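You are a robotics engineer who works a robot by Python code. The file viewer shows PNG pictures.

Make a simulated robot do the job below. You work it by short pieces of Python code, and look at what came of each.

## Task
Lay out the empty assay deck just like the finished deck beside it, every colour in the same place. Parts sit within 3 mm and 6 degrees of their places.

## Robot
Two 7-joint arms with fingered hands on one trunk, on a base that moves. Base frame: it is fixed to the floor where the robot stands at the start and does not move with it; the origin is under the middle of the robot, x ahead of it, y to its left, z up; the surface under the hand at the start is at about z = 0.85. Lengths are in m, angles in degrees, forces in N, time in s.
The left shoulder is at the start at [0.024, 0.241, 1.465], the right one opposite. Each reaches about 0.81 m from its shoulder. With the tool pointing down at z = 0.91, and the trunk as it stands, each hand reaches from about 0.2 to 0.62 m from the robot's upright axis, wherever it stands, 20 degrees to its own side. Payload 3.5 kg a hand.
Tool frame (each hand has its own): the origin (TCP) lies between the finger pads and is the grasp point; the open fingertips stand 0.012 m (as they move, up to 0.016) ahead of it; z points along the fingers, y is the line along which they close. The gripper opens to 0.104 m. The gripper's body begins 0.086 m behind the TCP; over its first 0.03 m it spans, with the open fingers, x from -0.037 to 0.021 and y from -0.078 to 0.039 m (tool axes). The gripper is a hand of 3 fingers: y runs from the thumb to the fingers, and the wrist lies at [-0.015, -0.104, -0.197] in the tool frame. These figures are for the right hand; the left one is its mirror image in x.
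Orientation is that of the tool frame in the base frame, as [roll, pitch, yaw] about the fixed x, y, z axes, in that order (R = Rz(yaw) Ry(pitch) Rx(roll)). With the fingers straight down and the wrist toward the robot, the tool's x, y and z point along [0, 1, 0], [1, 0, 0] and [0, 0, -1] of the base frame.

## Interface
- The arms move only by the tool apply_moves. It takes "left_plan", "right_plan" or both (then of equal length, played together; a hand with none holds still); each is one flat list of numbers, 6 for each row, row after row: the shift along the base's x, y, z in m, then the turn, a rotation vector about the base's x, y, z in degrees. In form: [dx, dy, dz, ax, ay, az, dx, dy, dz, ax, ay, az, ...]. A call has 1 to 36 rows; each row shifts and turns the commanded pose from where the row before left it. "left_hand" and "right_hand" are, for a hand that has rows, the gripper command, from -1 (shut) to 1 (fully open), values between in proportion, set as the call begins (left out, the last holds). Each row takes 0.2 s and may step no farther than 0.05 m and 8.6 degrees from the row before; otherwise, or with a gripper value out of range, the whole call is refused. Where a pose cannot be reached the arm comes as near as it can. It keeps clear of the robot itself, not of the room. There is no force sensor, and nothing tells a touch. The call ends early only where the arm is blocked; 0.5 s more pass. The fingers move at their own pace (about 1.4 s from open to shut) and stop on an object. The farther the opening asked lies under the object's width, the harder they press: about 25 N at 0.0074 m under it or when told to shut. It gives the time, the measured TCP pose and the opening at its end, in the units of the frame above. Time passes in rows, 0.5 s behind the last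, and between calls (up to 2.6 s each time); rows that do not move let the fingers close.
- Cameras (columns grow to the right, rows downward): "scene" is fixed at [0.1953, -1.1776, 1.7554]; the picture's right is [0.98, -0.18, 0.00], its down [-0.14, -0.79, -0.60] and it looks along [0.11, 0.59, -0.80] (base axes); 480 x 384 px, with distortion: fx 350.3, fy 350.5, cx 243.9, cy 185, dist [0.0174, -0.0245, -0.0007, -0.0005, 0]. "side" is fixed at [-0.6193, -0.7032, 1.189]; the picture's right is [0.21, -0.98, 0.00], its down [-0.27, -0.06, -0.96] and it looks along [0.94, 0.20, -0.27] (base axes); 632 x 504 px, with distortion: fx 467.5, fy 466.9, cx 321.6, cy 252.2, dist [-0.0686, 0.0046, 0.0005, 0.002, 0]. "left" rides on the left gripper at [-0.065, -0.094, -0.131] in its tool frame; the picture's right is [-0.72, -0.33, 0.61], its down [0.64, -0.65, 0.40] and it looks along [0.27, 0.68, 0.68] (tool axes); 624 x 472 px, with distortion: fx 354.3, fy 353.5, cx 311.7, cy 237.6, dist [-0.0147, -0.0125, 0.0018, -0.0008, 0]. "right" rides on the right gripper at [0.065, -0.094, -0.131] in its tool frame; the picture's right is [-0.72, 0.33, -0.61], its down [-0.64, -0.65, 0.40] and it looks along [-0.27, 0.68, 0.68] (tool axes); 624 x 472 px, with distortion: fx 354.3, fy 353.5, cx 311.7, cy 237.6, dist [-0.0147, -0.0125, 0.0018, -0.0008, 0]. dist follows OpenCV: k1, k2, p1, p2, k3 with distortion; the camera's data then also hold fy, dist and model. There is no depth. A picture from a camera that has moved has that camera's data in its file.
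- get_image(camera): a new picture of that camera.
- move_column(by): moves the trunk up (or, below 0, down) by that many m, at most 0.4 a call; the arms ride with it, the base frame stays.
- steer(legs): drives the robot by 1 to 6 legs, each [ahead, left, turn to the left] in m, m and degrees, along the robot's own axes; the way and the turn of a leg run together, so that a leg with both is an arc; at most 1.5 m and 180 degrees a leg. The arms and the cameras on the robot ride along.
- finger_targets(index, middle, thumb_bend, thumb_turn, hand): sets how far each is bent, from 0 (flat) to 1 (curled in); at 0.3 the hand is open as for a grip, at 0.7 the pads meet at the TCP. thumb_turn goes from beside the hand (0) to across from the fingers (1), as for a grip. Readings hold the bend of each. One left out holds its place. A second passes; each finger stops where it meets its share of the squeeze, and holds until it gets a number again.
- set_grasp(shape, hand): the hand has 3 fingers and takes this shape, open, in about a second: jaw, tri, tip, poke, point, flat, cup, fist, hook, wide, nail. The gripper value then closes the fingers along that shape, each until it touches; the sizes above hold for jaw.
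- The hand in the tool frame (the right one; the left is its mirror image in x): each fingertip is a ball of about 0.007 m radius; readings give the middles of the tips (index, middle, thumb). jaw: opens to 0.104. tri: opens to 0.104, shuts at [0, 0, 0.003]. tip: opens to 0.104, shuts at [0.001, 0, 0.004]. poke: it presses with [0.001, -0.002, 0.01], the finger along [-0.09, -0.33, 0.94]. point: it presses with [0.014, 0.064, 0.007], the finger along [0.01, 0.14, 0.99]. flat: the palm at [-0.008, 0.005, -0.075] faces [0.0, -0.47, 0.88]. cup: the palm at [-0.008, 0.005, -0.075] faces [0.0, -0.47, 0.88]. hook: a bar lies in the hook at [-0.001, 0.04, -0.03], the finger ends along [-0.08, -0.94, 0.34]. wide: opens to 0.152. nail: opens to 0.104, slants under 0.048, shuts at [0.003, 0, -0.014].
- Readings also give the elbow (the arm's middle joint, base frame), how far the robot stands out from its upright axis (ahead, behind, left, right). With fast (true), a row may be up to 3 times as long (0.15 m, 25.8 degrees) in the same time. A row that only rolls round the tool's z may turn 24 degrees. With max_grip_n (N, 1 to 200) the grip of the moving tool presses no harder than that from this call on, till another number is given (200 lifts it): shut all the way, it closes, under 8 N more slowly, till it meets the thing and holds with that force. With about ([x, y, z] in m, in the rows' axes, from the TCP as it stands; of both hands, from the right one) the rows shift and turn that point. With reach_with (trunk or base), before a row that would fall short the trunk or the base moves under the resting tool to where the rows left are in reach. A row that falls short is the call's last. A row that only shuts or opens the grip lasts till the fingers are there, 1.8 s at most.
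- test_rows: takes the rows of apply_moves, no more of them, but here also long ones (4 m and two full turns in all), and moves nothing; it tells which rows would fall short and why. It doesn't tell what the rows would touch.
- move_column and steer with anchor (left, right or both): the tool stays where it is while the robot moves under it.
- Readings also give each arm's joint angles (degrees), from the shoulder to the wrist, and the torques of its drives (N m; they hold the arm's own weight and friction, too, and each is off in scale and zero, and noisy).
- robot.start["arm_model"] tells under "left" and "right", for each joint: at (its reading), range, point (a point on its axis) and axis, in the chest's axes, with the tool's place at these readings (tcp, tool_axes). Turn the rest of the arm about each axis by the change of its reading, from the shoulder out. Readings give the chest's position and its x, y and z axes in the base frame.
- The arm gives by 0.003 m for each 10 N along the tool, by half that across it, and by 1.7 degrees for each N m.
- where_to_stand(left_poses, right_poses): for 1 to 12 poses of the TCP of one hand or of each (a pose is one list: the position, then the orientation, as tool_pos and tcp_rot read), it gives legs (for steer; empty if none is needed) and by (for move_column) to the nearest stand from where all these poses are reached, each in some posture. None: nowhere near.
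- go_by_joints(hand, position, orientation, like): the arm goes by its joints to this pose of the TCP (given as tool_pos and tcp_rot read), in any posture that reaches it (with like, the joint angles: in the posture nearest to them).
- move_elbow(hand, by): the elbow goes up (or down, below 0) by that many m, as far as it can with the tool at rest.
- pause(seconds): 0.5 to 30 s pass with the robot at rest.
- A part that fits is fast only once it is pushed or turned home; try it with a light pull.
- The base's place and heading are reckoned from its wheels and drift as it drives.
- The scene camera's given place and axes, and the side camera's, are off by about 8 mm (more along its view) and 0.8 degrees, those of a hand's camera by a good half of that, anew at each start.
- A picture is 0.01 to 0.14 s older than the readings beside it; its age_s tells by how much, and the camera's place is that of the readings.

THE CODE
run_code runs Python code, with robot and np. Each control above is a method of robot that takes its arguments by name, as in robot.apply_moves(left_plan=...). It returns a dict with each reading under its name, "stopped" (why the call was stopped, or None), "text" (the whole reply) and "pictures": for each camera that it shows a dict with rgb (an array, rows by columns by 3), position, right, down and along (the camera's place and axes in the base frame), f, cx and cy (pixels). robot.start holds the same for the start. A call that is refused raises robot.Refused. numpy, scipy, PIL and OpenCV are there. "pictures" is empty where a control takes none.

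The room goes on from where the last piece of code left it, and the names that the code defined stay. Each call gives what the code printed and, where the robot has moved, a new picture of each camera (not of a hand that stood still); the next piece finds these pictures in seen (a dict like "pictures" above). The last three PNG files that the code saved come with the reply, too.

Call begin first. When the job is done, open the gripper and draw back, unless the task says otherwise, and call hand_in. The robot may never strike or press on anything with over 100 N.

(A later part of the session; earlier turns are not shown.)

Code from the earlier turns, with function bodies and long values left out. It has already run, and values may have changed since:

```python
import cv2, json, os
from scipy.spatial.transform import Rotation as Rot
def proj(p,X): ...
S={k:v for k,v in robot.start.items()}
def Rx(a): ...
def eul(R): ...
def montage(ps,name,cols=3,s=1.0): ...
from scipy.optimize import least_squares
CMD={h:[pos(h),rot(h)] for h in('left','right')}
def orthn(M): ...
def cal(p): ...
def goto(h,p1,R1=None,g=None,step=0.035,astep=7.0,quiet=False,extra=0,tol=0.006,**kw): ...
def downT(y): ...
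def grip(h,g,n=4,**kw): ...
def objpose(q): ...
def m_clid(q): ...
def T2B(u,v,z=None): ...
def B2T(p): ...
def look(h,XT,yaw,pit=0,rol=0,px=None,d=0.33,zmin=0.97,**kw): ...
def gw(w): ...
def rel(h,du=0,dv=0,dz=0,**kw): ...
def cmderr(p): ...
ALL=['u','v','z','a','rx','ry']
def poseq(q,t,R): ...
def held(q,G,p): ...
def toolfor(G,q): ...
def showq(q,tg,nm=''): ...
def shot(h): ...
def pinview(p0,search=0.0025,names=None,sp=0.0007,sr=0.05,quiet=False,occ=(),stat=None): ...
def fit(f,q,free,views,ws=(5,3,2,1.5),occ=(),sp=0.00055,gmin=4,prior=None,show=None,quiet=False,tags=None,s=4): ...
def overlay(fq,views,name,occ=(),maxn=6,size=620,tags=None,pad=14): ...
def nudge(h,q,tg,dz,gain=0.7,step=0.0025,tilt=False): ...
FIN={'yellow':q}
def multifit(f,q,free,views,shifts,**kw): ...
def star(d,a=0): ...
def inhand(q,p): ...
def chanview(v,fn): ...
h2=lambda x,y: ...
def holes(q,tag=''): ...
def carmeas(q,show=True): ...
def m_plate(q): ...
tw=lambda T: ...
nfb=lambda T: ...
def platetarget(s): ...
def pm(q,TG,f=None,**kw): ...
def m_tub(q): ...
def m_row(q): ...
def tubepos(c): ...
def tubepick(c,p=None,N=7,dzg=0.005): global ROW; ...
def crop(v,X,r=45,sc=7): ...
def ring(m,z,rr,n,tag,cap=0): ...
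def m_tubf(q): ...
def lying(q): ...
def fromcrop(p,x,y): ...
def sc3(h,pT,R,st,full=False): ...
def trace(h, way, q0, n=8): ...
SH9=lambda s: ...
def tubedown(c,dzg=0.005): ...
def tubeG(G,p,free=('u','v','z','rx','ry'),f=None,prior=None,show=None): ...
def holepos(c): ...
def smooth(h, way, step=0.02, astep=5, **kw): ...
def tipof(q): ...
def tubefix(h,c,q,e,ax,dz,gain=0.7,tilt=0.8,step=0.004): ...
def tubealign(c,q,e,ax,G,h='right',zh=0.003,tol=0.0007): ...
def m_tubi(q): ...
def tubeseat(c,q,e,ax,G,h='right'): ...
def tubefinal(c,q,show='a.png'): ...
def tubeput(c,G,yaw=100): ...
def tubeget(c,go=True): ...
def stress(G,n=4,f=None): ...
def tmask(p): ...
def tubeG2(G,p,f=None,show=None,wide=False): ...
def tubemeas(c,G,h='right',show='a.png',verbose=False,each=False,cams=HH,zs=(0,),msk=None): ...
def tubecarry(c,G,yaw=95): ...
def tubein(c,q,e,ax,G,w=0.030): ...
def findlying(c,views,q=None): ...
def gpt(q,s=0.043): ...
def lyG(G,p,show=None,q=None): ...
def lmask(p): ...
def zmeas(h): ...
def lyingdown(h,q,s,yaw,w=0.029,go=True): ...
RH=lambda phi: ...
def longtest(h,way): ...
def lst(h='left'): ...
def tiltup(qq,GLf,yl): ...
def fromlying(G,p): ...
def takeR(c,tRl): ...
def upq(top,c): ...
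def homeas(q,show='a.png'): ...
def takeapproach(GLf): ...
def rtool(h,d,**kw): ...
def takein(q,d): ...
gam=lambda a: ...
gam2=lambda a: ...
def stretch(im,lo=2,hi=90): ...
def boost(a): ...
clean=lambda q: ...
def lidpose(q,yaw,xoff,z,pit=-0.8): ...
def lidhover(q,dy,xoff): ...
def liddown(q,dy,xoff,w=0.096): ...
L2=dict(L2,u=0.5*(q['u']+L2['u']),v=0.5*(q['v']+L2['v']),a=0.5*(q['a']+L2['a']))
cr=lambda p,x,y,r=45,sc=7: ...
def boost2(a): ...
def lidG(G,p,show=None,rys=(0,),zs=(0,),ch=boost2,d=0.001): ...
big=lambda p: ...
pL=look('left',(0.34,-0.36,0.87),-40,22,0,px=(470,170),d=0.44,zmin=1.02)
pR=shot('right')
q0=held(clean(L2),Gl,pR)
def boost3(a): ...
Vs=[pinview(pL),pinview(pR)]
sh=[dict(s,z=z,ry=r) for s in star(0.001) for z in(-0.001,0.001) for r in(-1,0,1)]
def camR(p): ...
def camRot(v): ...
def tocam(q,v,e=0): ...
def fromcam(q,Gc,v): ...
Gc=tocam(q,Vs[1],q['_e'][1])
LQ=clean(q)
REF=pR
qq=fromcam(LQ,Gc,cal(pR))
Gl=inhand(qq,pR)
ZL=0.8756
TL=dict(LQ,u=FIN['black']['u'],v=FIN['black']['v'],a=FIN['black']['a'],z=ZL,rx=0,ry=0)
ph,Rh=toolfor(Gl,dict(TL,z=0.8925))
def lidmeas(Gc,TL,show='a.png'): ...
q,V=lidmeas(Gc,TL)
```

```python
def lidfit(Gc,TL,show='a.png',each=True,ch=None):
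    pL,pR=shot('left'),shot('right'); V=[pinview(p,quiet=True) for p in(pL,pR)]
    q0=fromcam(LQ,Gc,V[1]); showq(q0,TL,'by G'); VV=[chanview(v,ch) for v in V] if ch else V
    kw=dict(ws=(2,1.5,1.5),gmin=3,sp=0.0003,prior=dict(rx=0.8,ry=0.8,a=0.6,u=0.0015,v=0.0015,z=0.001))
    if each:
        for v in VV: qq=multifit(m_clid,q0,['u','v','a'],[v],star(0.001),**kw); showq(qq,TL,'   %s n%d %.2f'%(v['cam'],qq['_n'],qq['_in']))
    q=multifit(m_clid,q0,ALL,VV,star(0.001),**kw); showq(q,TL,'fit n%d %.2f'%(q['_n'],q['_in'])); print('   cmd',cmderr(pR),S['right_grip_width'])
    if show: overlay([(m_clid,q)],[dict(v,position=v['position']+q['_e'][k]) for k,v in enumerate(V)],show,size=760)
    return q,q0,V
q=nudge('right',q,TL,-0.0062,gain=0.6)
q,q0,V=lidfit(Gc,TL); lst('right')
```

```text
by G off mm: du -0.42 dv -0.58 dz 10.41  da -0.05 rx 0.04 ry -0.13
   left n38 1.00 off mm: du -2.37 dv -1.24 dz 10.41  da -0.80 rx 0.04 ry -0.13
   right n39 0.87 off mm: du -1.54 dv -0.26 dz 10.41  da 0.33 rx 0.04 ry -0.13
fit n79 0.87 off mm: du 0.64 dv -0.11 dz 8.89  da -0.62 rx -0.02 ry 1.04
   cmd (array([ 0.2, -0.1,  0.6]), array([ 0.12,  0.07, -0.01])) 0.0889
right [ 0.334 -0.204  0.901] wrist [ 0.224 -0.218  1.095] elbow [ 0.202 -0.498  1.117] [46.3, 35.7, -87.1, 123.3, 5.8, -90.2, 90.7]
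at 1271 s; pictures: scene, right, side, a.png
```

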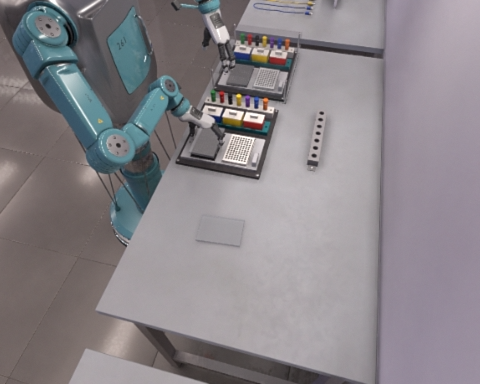

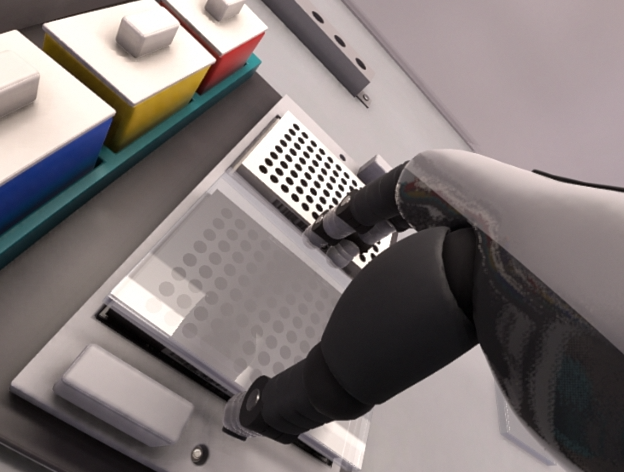

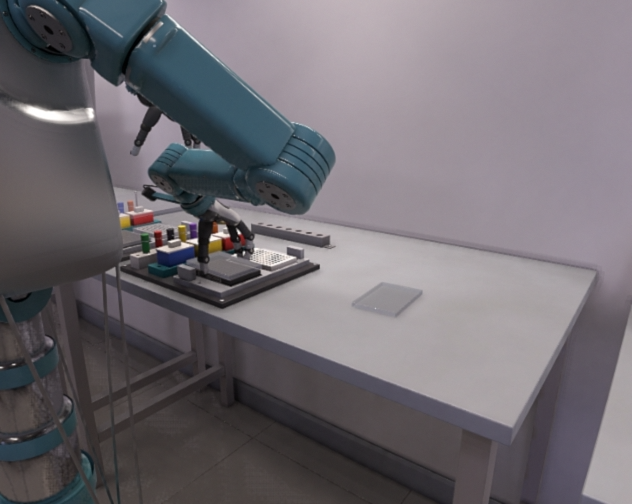

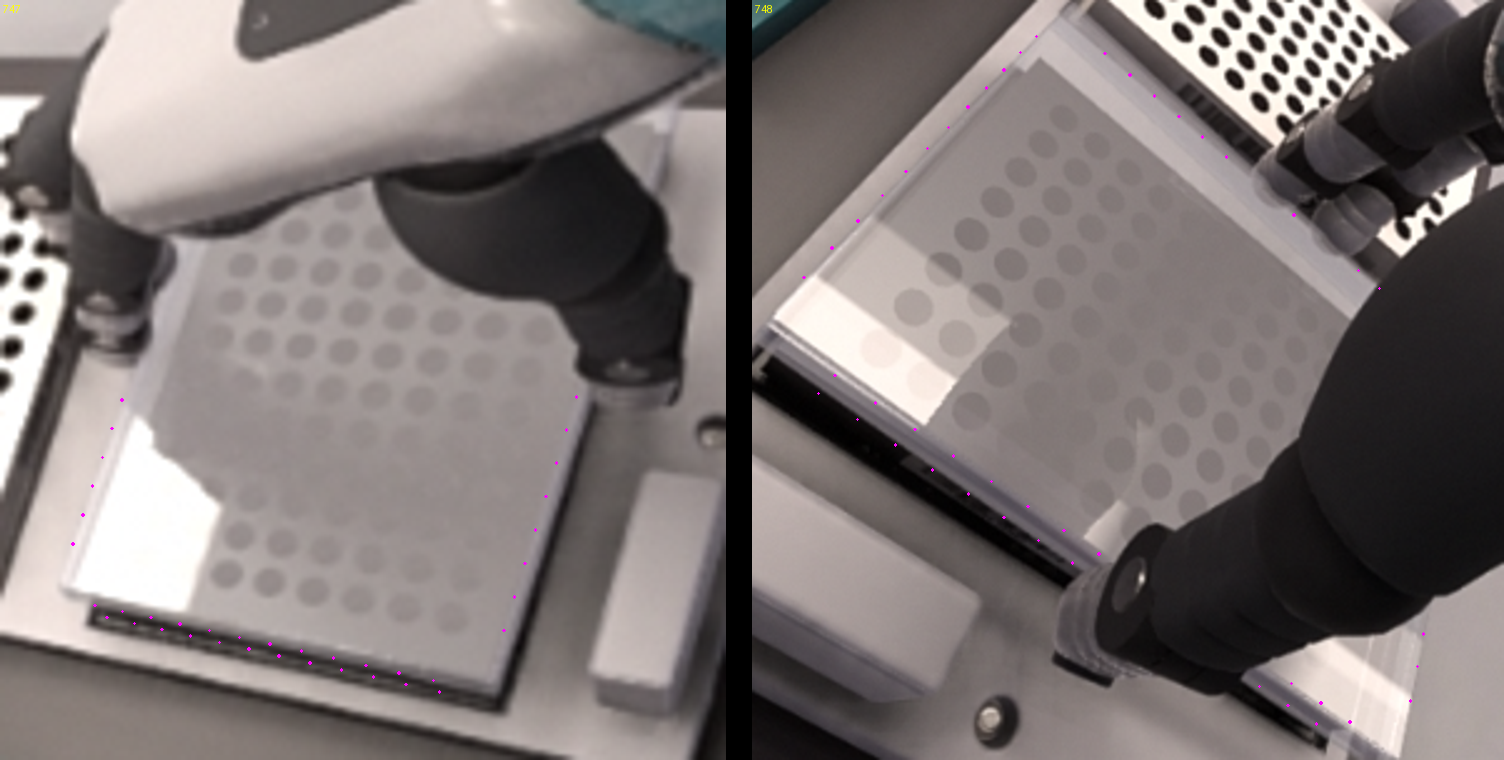

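```python
def corners(q):
    t,R=objpose(q); L,W,H=q['L']/2,q['W']/2,q['H']
    return {(i,j,k):t+R.apply([i*L,j*W,k*H]) for i in(-1,1) for j in(-1,1) for k in(0,1)}
def cornercrop(v,q,i,j,r=16,sc=12,qs=(),st=True):
    C=corners(q); c=proj(v,0.5*(C[i,j,0]+C[i,j,1])); M=np.array([[1/sc,0,c[0]-r],[0,1/sc,c[1]-r]])
    im=cv2.warpAffine(v['rgb'],M,(2*r*sc,2*r*sc),flags=cv2.INTER_CUBIC|cv2.WARP_INVERSE_MAP)
    if st: im=stretch(im,1,99).copy()
    for qq,col in [(q,(255,0,255))]+list(qs):
        C=corners(qq)
        for k in(0,1):
            P=C[i,j,k]
            pts=[P]+[P+(C[-i,j,k]-P)/qq['L']*s for s in(0.004,0.008,0.012)]+[P+(C[i,-j,k]-P)/qq['W']*s for s in(0.004,0.008,0.012)]
            for n,X in enumerate(pts):
                u=(proj(v,X)-c+r)*sc; cv2.circle(im,(int(round(u[0])),int(round(u[1]))),2 if n else 3,col if k else (0,255,255),-1)
    return im
vr=cal(REF); qr=fromcam(LQ,Gc,vr)
ims=[cornercrop(vr,qr,*c) for c in((1,1),(1,-1),(-1,1))]+[cornercrop(V[1],q0,*c) for c in((1,1),(1,-1),(-1,1))]+[cornercrop(V[0],q0,*c,r=12,sc=16) for c in((1,1),(1,-1),(-1,1))]
montage(ims,'a.png',cols=3)
```

```text
at 1271 s; pictures: a.png
```

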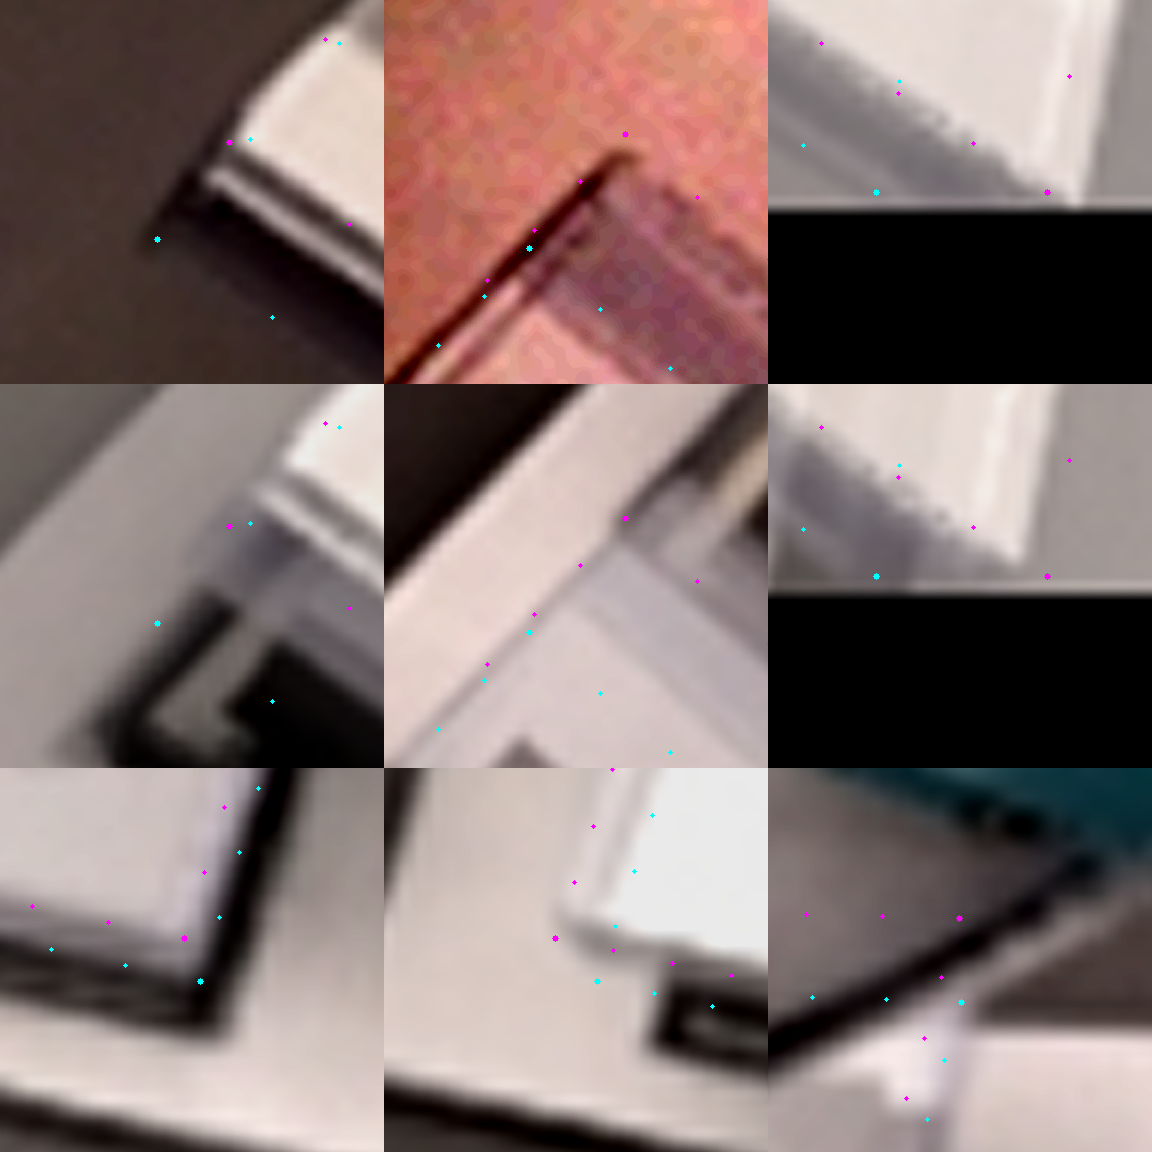

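```python
LQ=dict(LQ,L=0.1297,W=0.0874,H=0.009)
def cornersheet(V,q,name='a.png'):
    montage([cornercrop(V[1],q,*c) for c in((1,1),(1,-1),(-1,1))]+[cornercrop(V[0],q,*c,r=12,sc=16) for c in((1,1),(1,-1),(-1,1))],name,cols=3)
qi=dict(q0,u=q0['u']-0.0014,z=q0['z']+0.0013,L=0.1297,W=0.0874,H=0.009)
kw=dict(ws=(1.5,1.5,1.2),gmin=3,sp=0.0003,prior=dict(rx=0.8,ry=0.8,a=0.5,u=0.001,v=0.001,z=0.001))
res=[]
for ry in(-3,-2,-1,0):
    for rx in(-1,0):
        qq=fit(m_clid,dict(qi,ry=ry,rx=rx),ALL,V,quiet=True,**kw); showq(qq,TL,'ry0 %d rx0 %d n%d %.2f'%(ry,rx,qq['_n'],qq['_in'])); res.append(qq)
q=max(res,key=lambda q:q['_n']*q['_in'])
cornersheet([dict(v,position=v['position']+q['_e'][k]) for k,v in enumerate(V)],q)
overlay([(m_clid,q)],[dict(v,position=v['position']+q['_e'][k]) for k,v in enumerate(V)],'b.png',size=760)
```

```text
ry0 -3 rx0 -1 n77 0.91 off mm: du -2.07 dv -0.52 dz 11.86  da -0.53 rx -1.31 ry -1.92
ry0 -3 rx0 0 n77 0.88 off mm: du -2.11 dv -0.52 dz 11.86  da -0.57 rx -1.21 ry -1.96
ry0 -2 rx0 -1 n78 0.90 off mm: du -2.17 dv -0.26 dz 12.19  da -0.52 rx -1.28 ry -1.79
ry0 -2 rx0 0 n77 0.92 off mm: du -2.23 dv -0.23 dz 12.25  da -0.52 rx -1.15 ry -1.87
ry0 -1 rx0 -1 n80 0.86 off mm: du -1.94 dv -0.39 dz 12.00  da -0.40 rx -1.79 ry -1.53
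ry0 -1 rx0 0 n75 0.96 off mm: du -1.97 dv -0.93 dz 11.81  da -0.07 rx -0.05 ry 0.93
ry0 0 rx0 -1 n75 0.96 off mm: du -1.89 dv -0.98 dz 11.67  da -0.11 rx -0.21 ry 1.06
ry0 0 rx0 0 n76 0.93 off mm: du -1.99 dv -0.93 dz 11.90  da -0.11 rx -0.03 ry 1.03
at 1271 s; pictures: a.png, b.png
```

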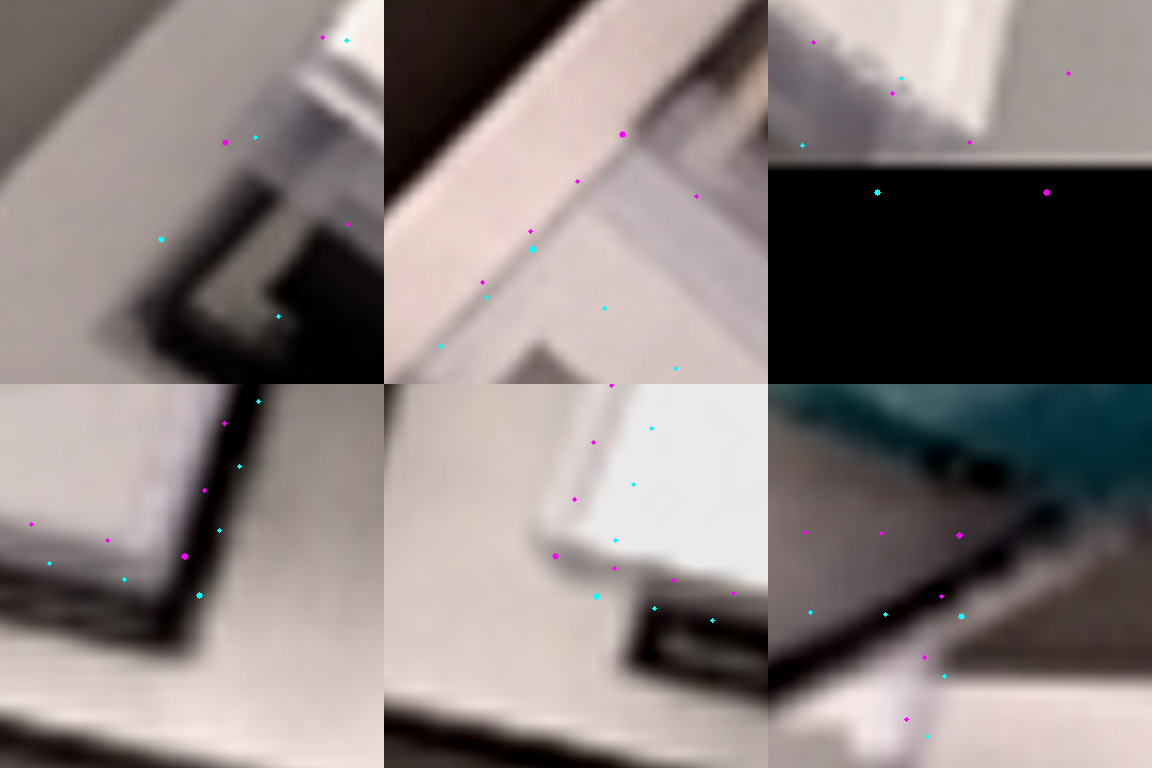

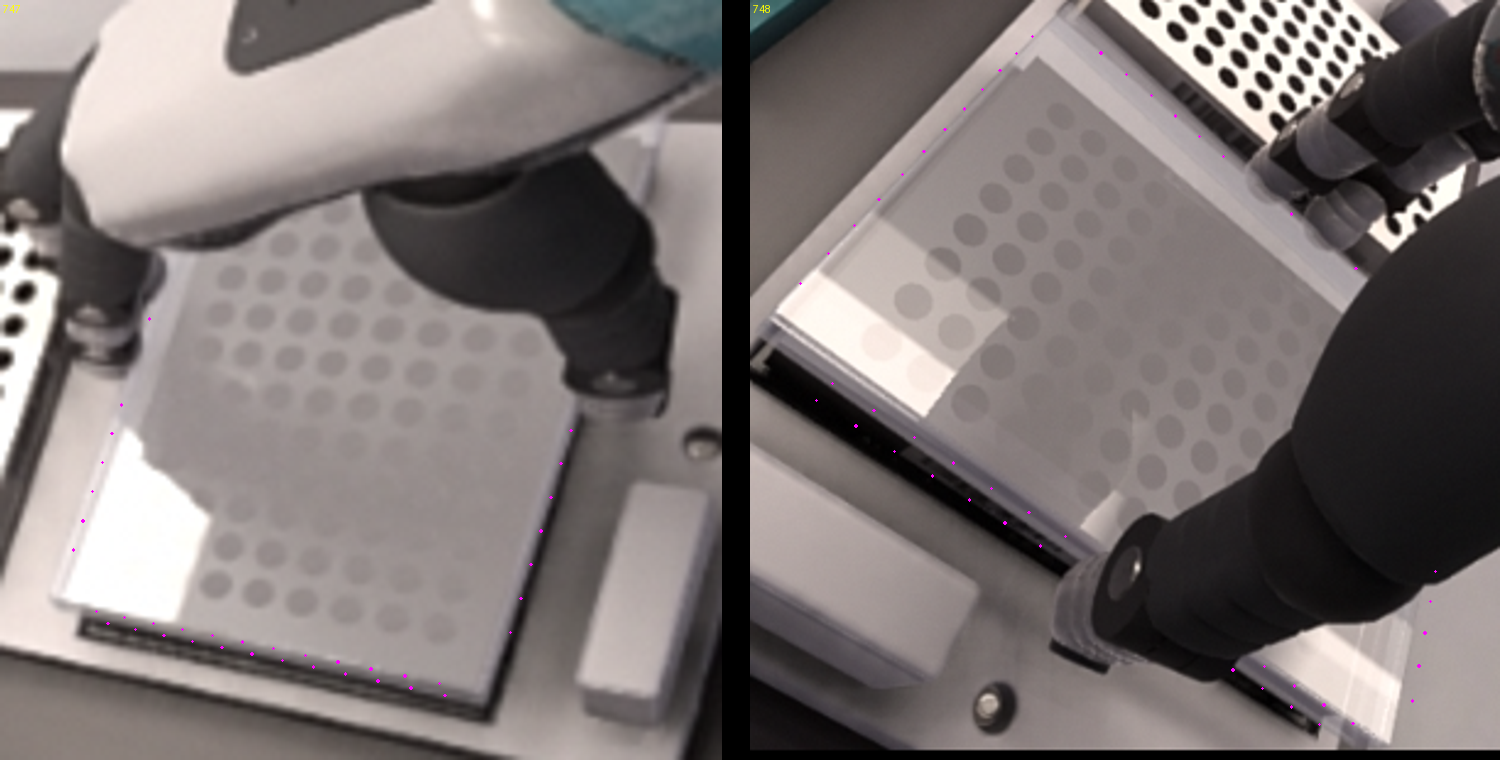

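```python
def edgepts(q,name,k,t):
    C=corners(q); a,b={'near':((-1,1),(1,1)),'far':((-1,-1),(1,-1)),'left':((1,1),(1,-1)),'right':((-1,1),(-1,-1))}[name]
    A,B=C[a+(k,)],C[b+(k,)]; return A+np.asarray(t)[:,None]*(B-A)
def edgegeo(v,q,name,k,t):
    X=edgepts(q,name,k,t); uv=proj(v,X); tg=proj(v,edgepts(q,name,k,np.asarray(t)+1e-3))-uv; tg/=np.linalg.norm(tg,axis=1,keepdims=True)
    n=tg[:,::-1]*[1,-1]; c=proj(v,objpose(q)[0]+[0,0,k*q['H']]); n*=np.sign(((uv-c)*n).sum(1))[:,None]; return uv,n
def strip(v,q,name,k,w=10,sc=9,N=660):
    t=np.linspace(-0.05,1.05,N); uv,n=edgegeo(v,q,name,k,t); s=np.arange(w,-w,-1/sc)
    G_=(uv[None]+s[:,None,None]*n[None]).astype(np.float32); im=cv2.remap(v['rgb'],G_[...,0],G_[...,1],cv2.INTER_CUBIC)
    im=cv2.blur(im,(9,1)); g=im.astype(np.float32).mean(2); m=cv2.blur(g.mean(0)[None],(41,1)); sd=cv2.blur(g.std(0)[None],(41,1))
    im=np.clip((im-m[...,None])/(sd[...,None]+3)*55+128,0,255).astype(np.uint8).copy()
    for tt in np.arange(0,1.01,0.1):
        x=int((tt+0.05)/1.1*(N-1))
        for o in range(-8,9,2): cv2.circle(im,(x,int((w-o)*sc)),2 if o==0 else 1,(255,0,255) if o==0 else (0,200,255),-1)
    cv2.putText(im,f"{v['cam']} {name} {'top' if k else 'bot'}",(3,12),0,0.45,(255,255,0),1); return im
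EL=[(1,'near',0),(1,'near',1),(1,'left',1),(1,'far',1),(1,'right',1),(0,'left',0),(0,'near',0),(0,'far',1)]
def strips(V,q,name='a.png',EL=EL): montage([strip(V[i],q,n,k) for i,n,k in EL],name,cols=2)
qg=dict(qi,ry=-2,rx=-0.8,v=qi['v']+0.0003); showq(qg,TL); strips(V,qg)
```

```text
off mm: du -1.82 dv -0.28 dz 11.71  da -0.05 rx -0.80 ry -2.00
at 1271 s; pictures: a.png
```

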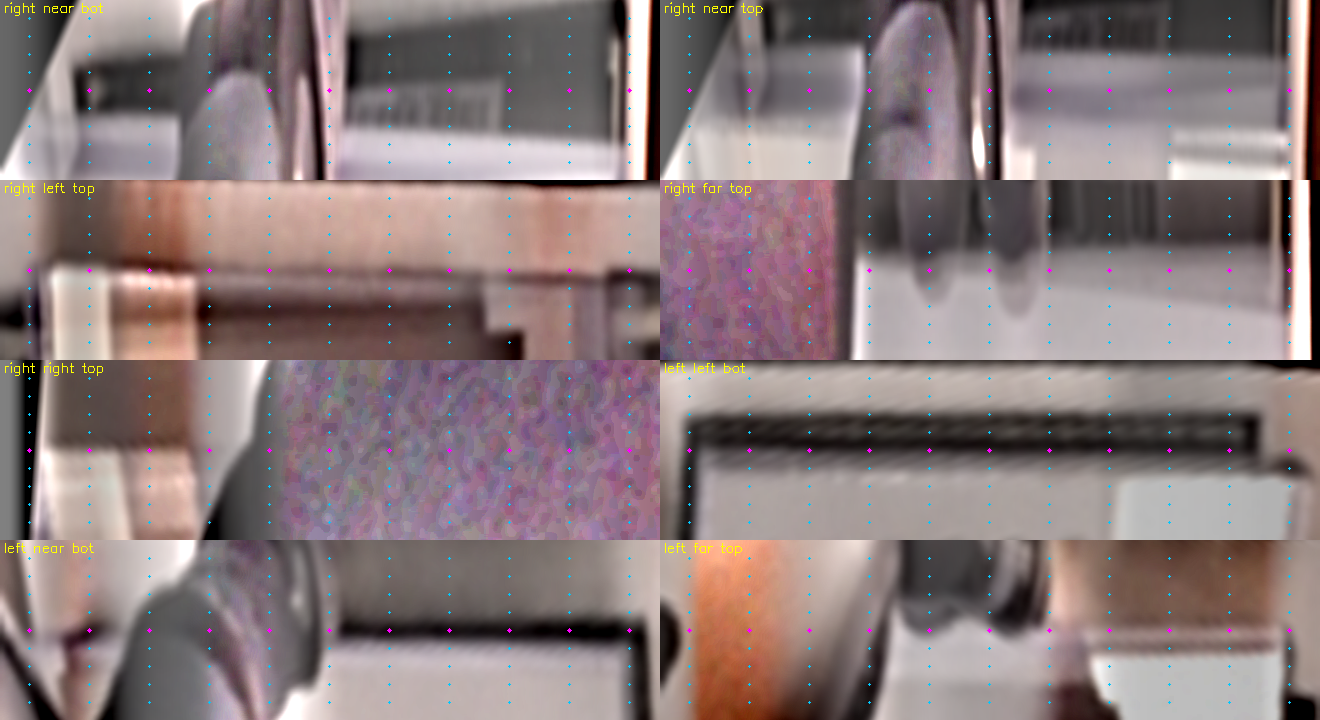

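```python
def pickfit(V,q,picks,free=ALL,sp=0.0003):
    data=[]
    for i,n,k,pts in picks:
        t=np.array([a for a,_ in pts]); o=np.array([b for _,b in pts]); uv,nr=edgegeo(V[i],q,n,k,t); data.append((i,n,k,t,uv+o[:,None]*nr,nr))
    sc=np.array([1. if k in('a','rx','ry') else 0.001 for k in free])
    def res(x,raw=False):
        qq=dict(q,**{k:q[k]+x[j]*sc[j] for j,k in enumerate(free)}); e=x[len(free):].reshape(-1,3)*0.001
        r=[((proj(V[i],edgepts(qq,n,k,t)-e[i])-U)*nr).sum(1) for i,n,k,t,U,nr in data]
        if raw: return qq,e,r
        return np.r_[np.concatenate(r)/0.3,e.ravel()/sp,x[:len(free)]/5]
    so=least_squares(res,np.zeros(len(free)+3*len(V))); qq,e,r=res(so.x,True); sd=np.sqrt(np.diag(np.linalg.pinv(so.jac.T@so.jac)))
    print('res',[np.round(a,1).tolist() for a in r],'sd',np.round(sd[:len(free)],2),'e',np.round(e*1000,1).tolist()); qq['_e']=e; return qq
pk=[(1,'near',0,[(0.15,-2.4),(0.55,-3.9),(0.95,-5.5)]),(1,'left',1,[(0.1,0.4),(0.5,-0.1),(0.9,-0.7)]),(1,'far',1,[(0.35,1.7),(0.7,2.4),(0.95,2.9)]),(1,'right',1,[(0.1,0),(0.22,0)]),
    (0,'left',0,[(0.1,-0.6),(0.8,-0.7)]),(0,'near',0,[(0.55,-0.9),(0.95,-1.4)]),(0,'far',1,[(0.8,0.3)])]
q=pickfit(V,qg,pk); showq(q,TL)
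q_=pickfit(V,qg,pk,free=ALL+['L','W']); showq(q_,TL); print(q_['L'],q_['W'])
Ve=[dict(v,position=v['position']+q['_e'][k]) for k,v in enumerate(V)]; strips(Ve,q); cornersheet(Ve,q,'b.png')
```

```text
res [[-0.1, 0.1, 0.0], [-0.0, -0.1, 0.1], [-0.2, -0.1, 0.1], [0.0, 0.1], [0.2, 0.0], [0.1, 0.1], [0.6]] sd [0.25 0.25 0.34 0.1  0.23 0.24] e [[0.4, 0.1, 0.1], [-0.4, -0.1, -0.1]]
 off mm: du -0.90 dv -0.54 dz 11.98  da -0.39 rx -0.61 ry -2.32
res [[-0.1, 0.1, 0.0], [0.1, -0.1, 0.0], [-0.1, -0.0, 0.0], [-0.0, 0.0], [0.0, -0.1], [-0.0, 0.0], [0.0]] sd [0.48 0.67 0.93 0.11 0.67 0.26 1.16 0.51] e [[0.0, -0.1, 0.0], [-0.0, 0.1, -0.0]]
 off mm: du -1.98 dv 0.67 dz 14.04  da -0.43 rx -0.45 ry -2.22
0.12755911268694406 0.08623848689488094
at 1271 s; pictures: a.png, b.png
```

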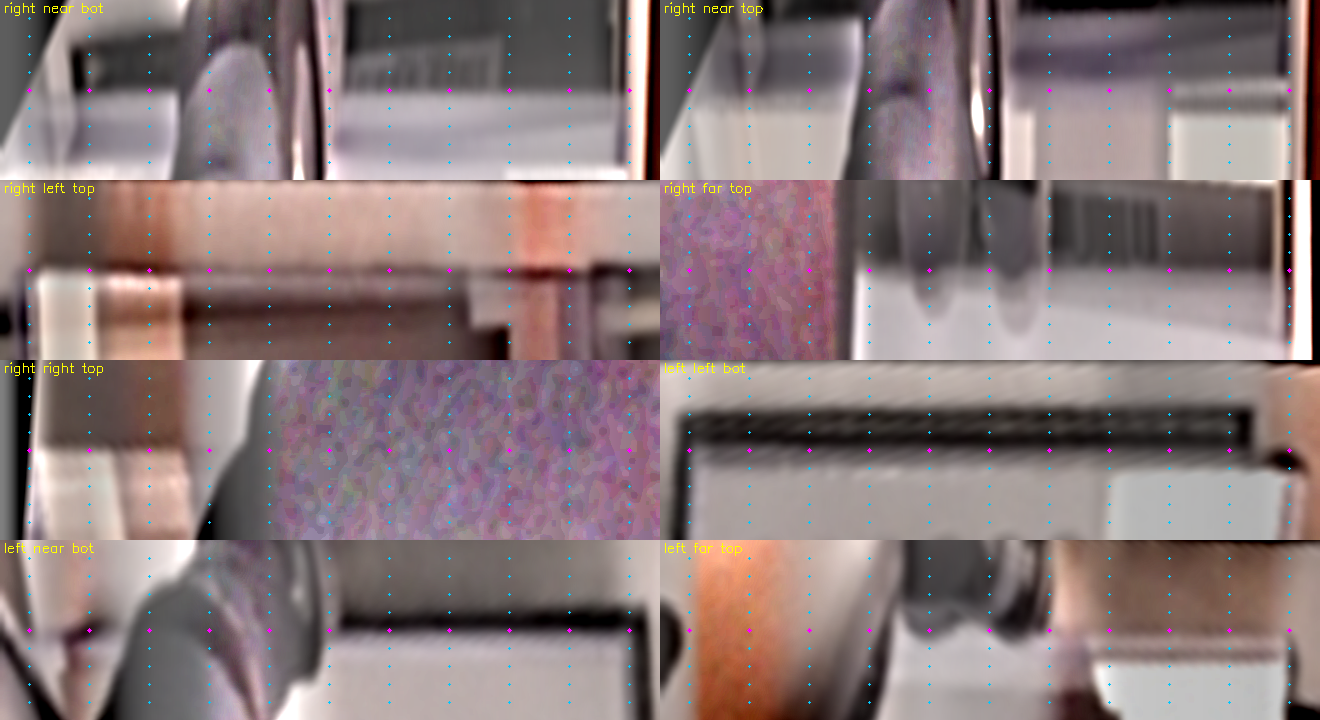

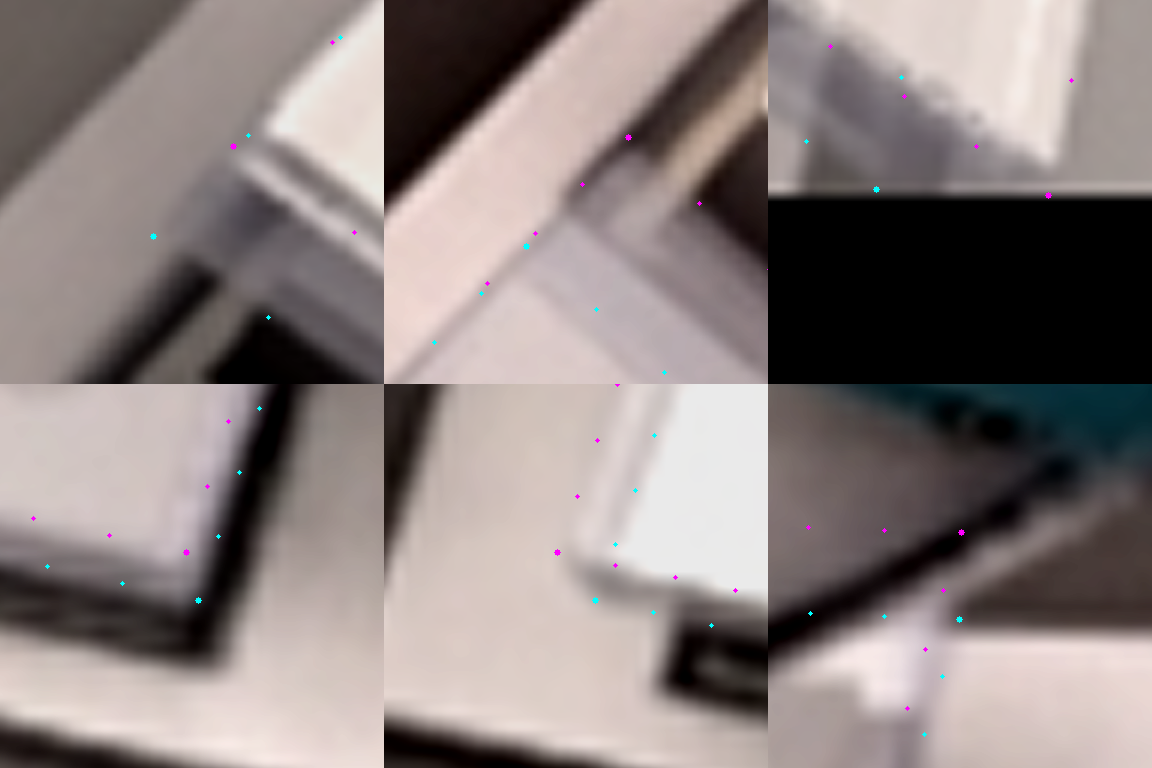

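```python
Gc=tocam(q,V[1],q['_e'][1])
def lidview(Gc,TL,sheet=True):
    pL,pR=shot('left'),shot('right'); V=[pinview(p,quiet=True) for p in(pL,pR)]
    q0=fromcam(LQ,Gc,V[1]); showq(q0,TL,'by G'); print('   cmd',cmderr(pR),S['right_grip_width'],S['right_fingertips'])
    if sheet: strips(V,q0)
    return q0,V
def lidmove(q,TL,dz,gain=0.7,tg=0.0):
    t=dict(clean(q)); da=(TL['a']-q['a']+90)%180-90
    t.update(u=q['u']+gain*(TL['u']-q['u']),v=q['v']+gain*(TL['v']-q['v']),a=q['a']+gain*da,z=q['z']+dz,rx=q['rx']*(1-tg),ry=q['ry']*(1-tg))
    t0,R0=objpose(q); t1,R1=objpose(t); dR=R1*R0.inv(); p0,Rr=CMD['right']
    return goto('right',t1+dR.apply(p0-t0),dR*Rr,step=0.002,astep=0.8,quiet=True,extra=1)
qa=dict(q,u=q['u']-0.0003,v=q['v']+0.0003)
r=lidmove(qa,TL,-0.0015,gain=0.9,tg=0.75)
q,V=lidview(Gc,TL); lst('right')
```

```text
by G off mm: du 0.08 dv -0.66 dz 10.73  da 0.02 rx -0.13 ry -0.50
   cmd (array([-0.7, -0.5,  0.4]), array([ 0.05,  0.08, -0.03])) 0.0889 [[0.0062, 0.0513, 0.0049], [-0.0119, 0.0505, 0.0031], [0.0001, -0.0482, 0.0045]]
right [ 0.336 -0.204  0.899] wrist [ 0.228 -0.214  1.095] elbow [ 0.205 -0.493  1.114] [46.8, 34.6, -87.3, 122.3, 6.7, -91.4, 89.3]
at 1272 s; pictures: scene, side, a.png
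```

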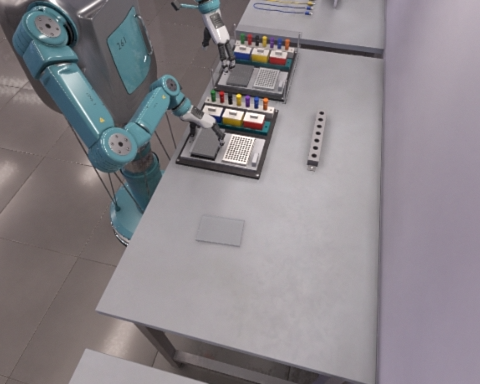

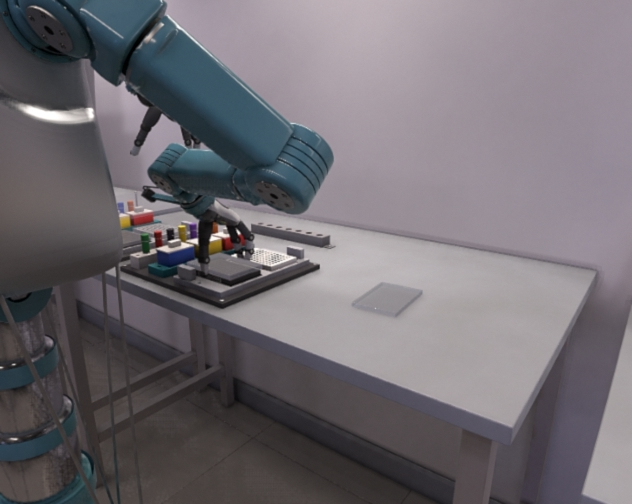

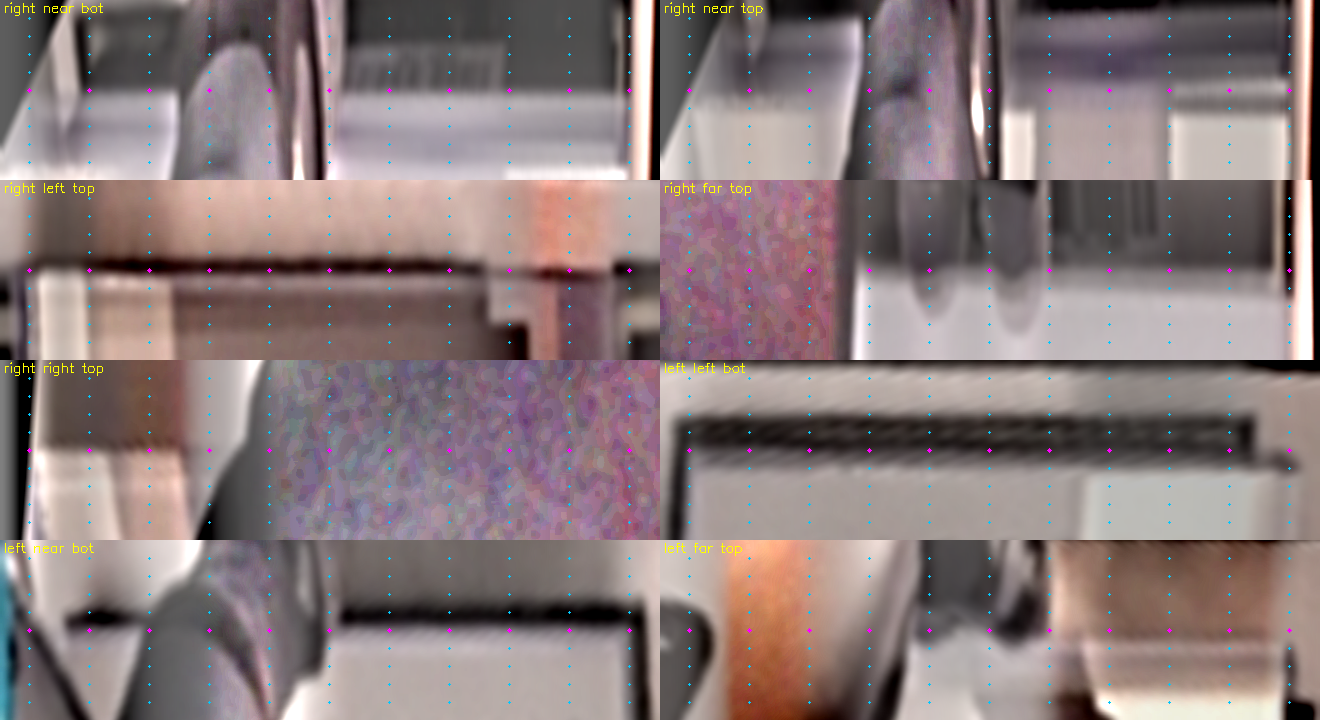

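```python
r=lidmove(q,TL,-0.0025,gain=0.6); q,V=lidview(Gc,TL,False)
r=lidmove(q,TL,-0.003,gain=0.4); q,V=lidview(Gc,TL)
```

```text
by G off mm: du 0.00 dv -0.78 dz 8.22  da 0.01 rx -0.12 ry -0.41
   cmd (array([-0.5, -0.5, -0. ]), array([-0.05,  0.11,  0.  ])) 0.0889 [[0.0062, 0.0513, 0.0049], [-0.0119, 0.0505, 0.0031], [0.0001, -0.0482, 0.0045]]
by G off mm: du -0.08 dv 0.04 dz 4.79  da -0.01 rx -0.08 ry -0.34
   cmd (array([-0.4, -0.8, -0.4]), array([-0.13,  0.16,  0.01])) 0.0889 [[0.0062, 0.0513, 0.0049], [-0.0119, 0.0505, 0.0031], [0.0001, -0.0482, 0.0045]]
at 1273 s; pictures: scene, right, side, a.png
```

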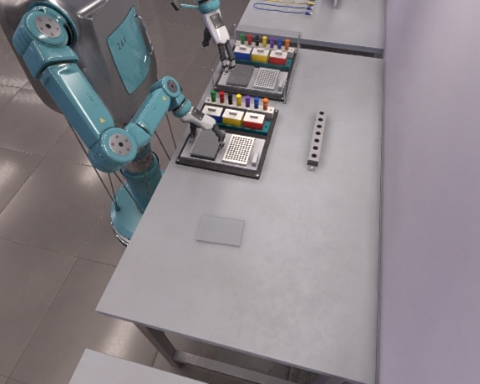

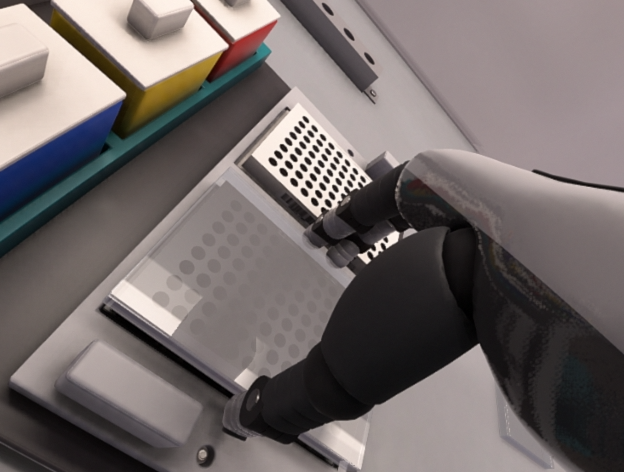

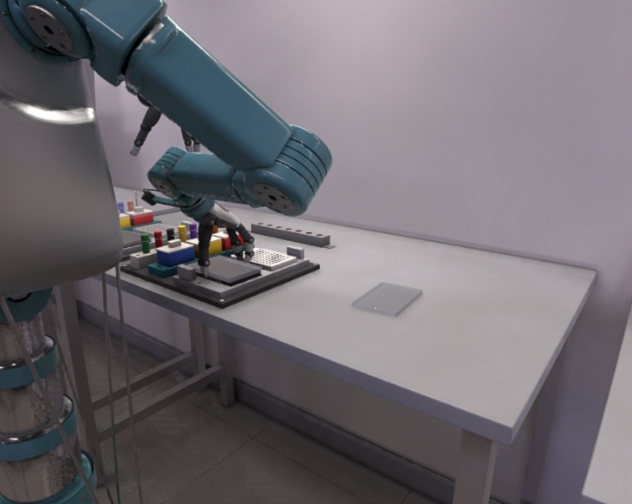

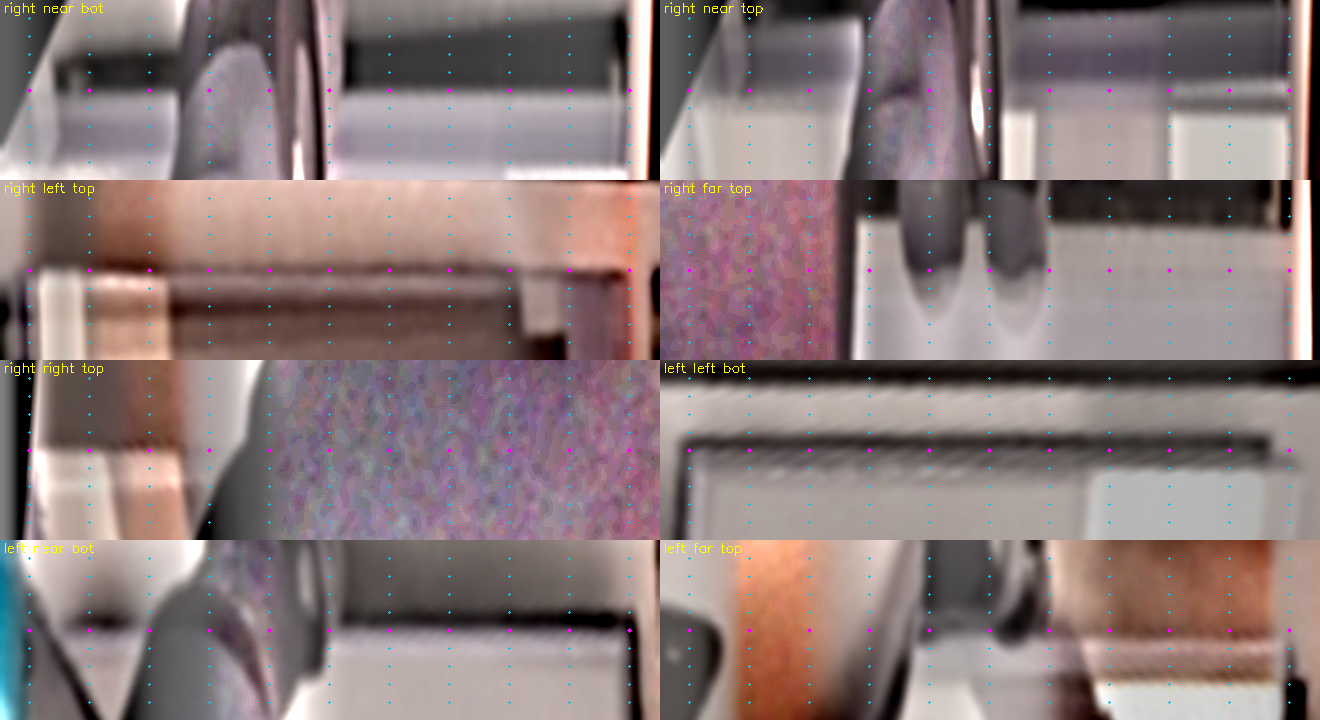

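```python
r=lidmove(q,TL,-0.0025,gain=0.4); q,V=lidview(Gc,TL,False)
r=lidmove(q,TL,-0.002,gain=0.3); q,V=lidview(Gc,TL)
```

```text
by G off mm: du -0.26 dv -0.22 dz 3.06  da -0.01 rx -0.17 ry -0.50
   cmd (array([-1.3, -0.8,  0.5]), array([0.09, 0.07, 0.01])) 0.0885 [[0.0062, 0.0513, 0.0049], [-0.011, 0.0513, 0.0037], [0.0001, -0.0482, 0.0045]]
by G off mm: du -0.27 dv -0.13 dz 1.58  da 0.03 rx -0.06 ry -0.38
   cmd (array([-1.2, -1.5,  0.7]), array([-0.08,  0.24,  0.04])) 0.0885 [[0.0062, 0.0513, 0.0049], [-0.011, 0.0513, 0.0037], [0.0001, -0.0482, 0.0045]]
at 1275 s; pictures: scene, right, side, a.png
```

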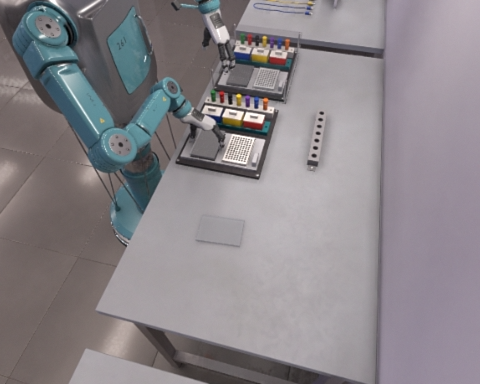

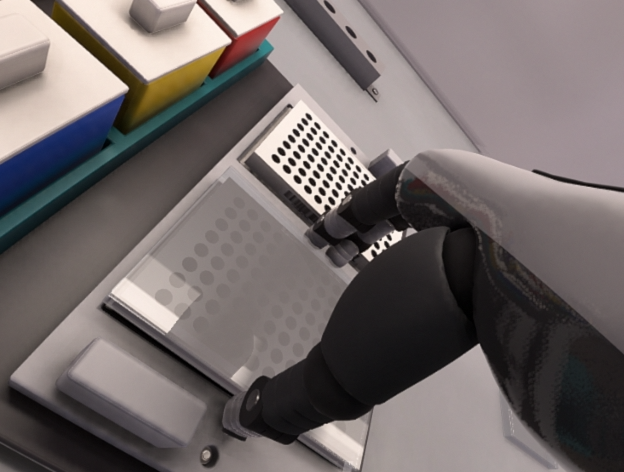

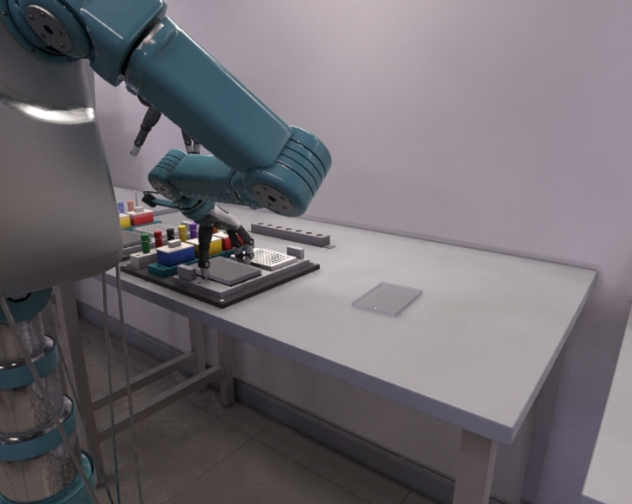

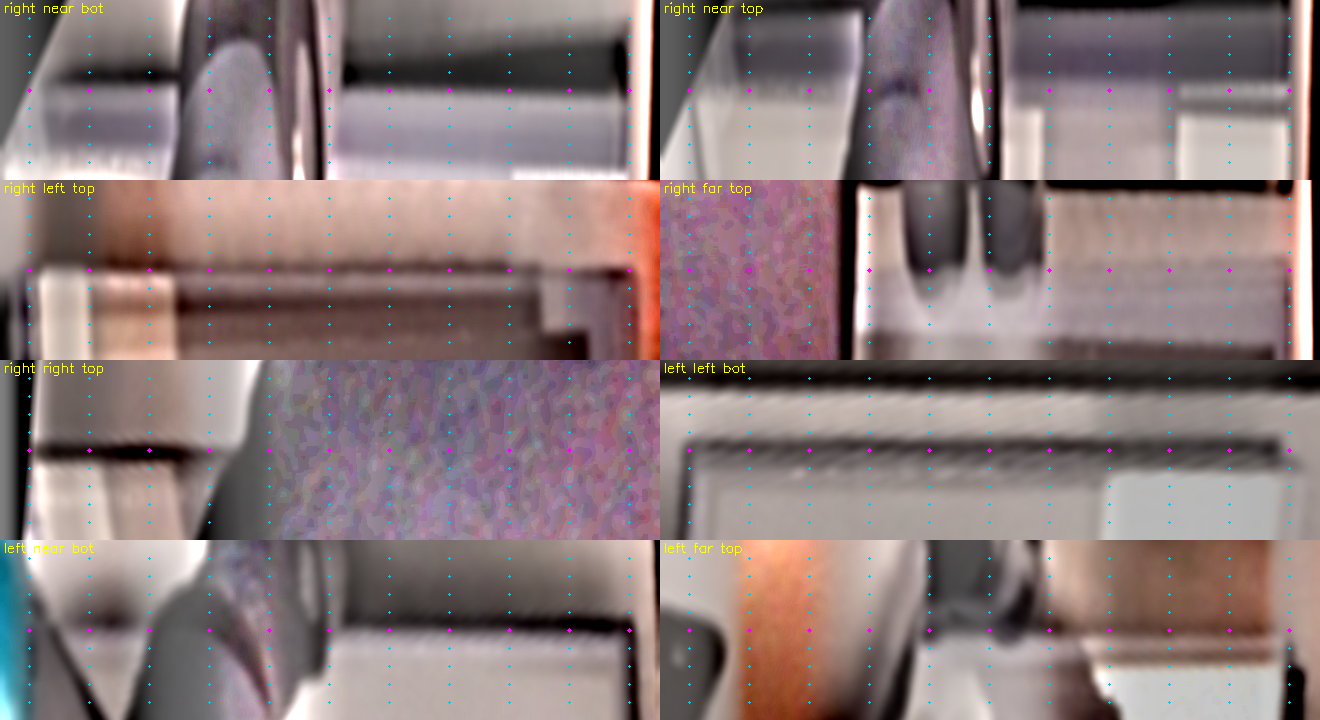

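```python
r=lidmove(q,TL,-0.0008,gain=0.0)
grip('right',gw(0.096),5); print(S['right_fingertips']); rel('right',dz=0.010,step=0.004,quiet=True); rel('right',dz=0.008,step=0.008,quiet=True)
pL,pR=shot('left'),shot('right'); V=[pinview(p,quiet=True) for p in(pL,pR)]
qT=dict(TL,L=LQ['L'],W=LQ['W'],H=LQ['H'],z=0.876); strips(V,qT); lst('right')
```

```text
[[0.0059, 0.0512, 0.0049], [-0.0113, 0.0549, 0.0032], [0.0004, -0.0556, 0.0034]]
right [ 0.336 -0.205  0.907] wrist [ 0.228 -0.214  1.102] elbow [ 0.208 -0.493  1.116] [46.9, 34.5, -86.3, 123.1, 7.2, -92.4, 88.7]
at 1279 s; pictures: scene, right, side, a.png
```

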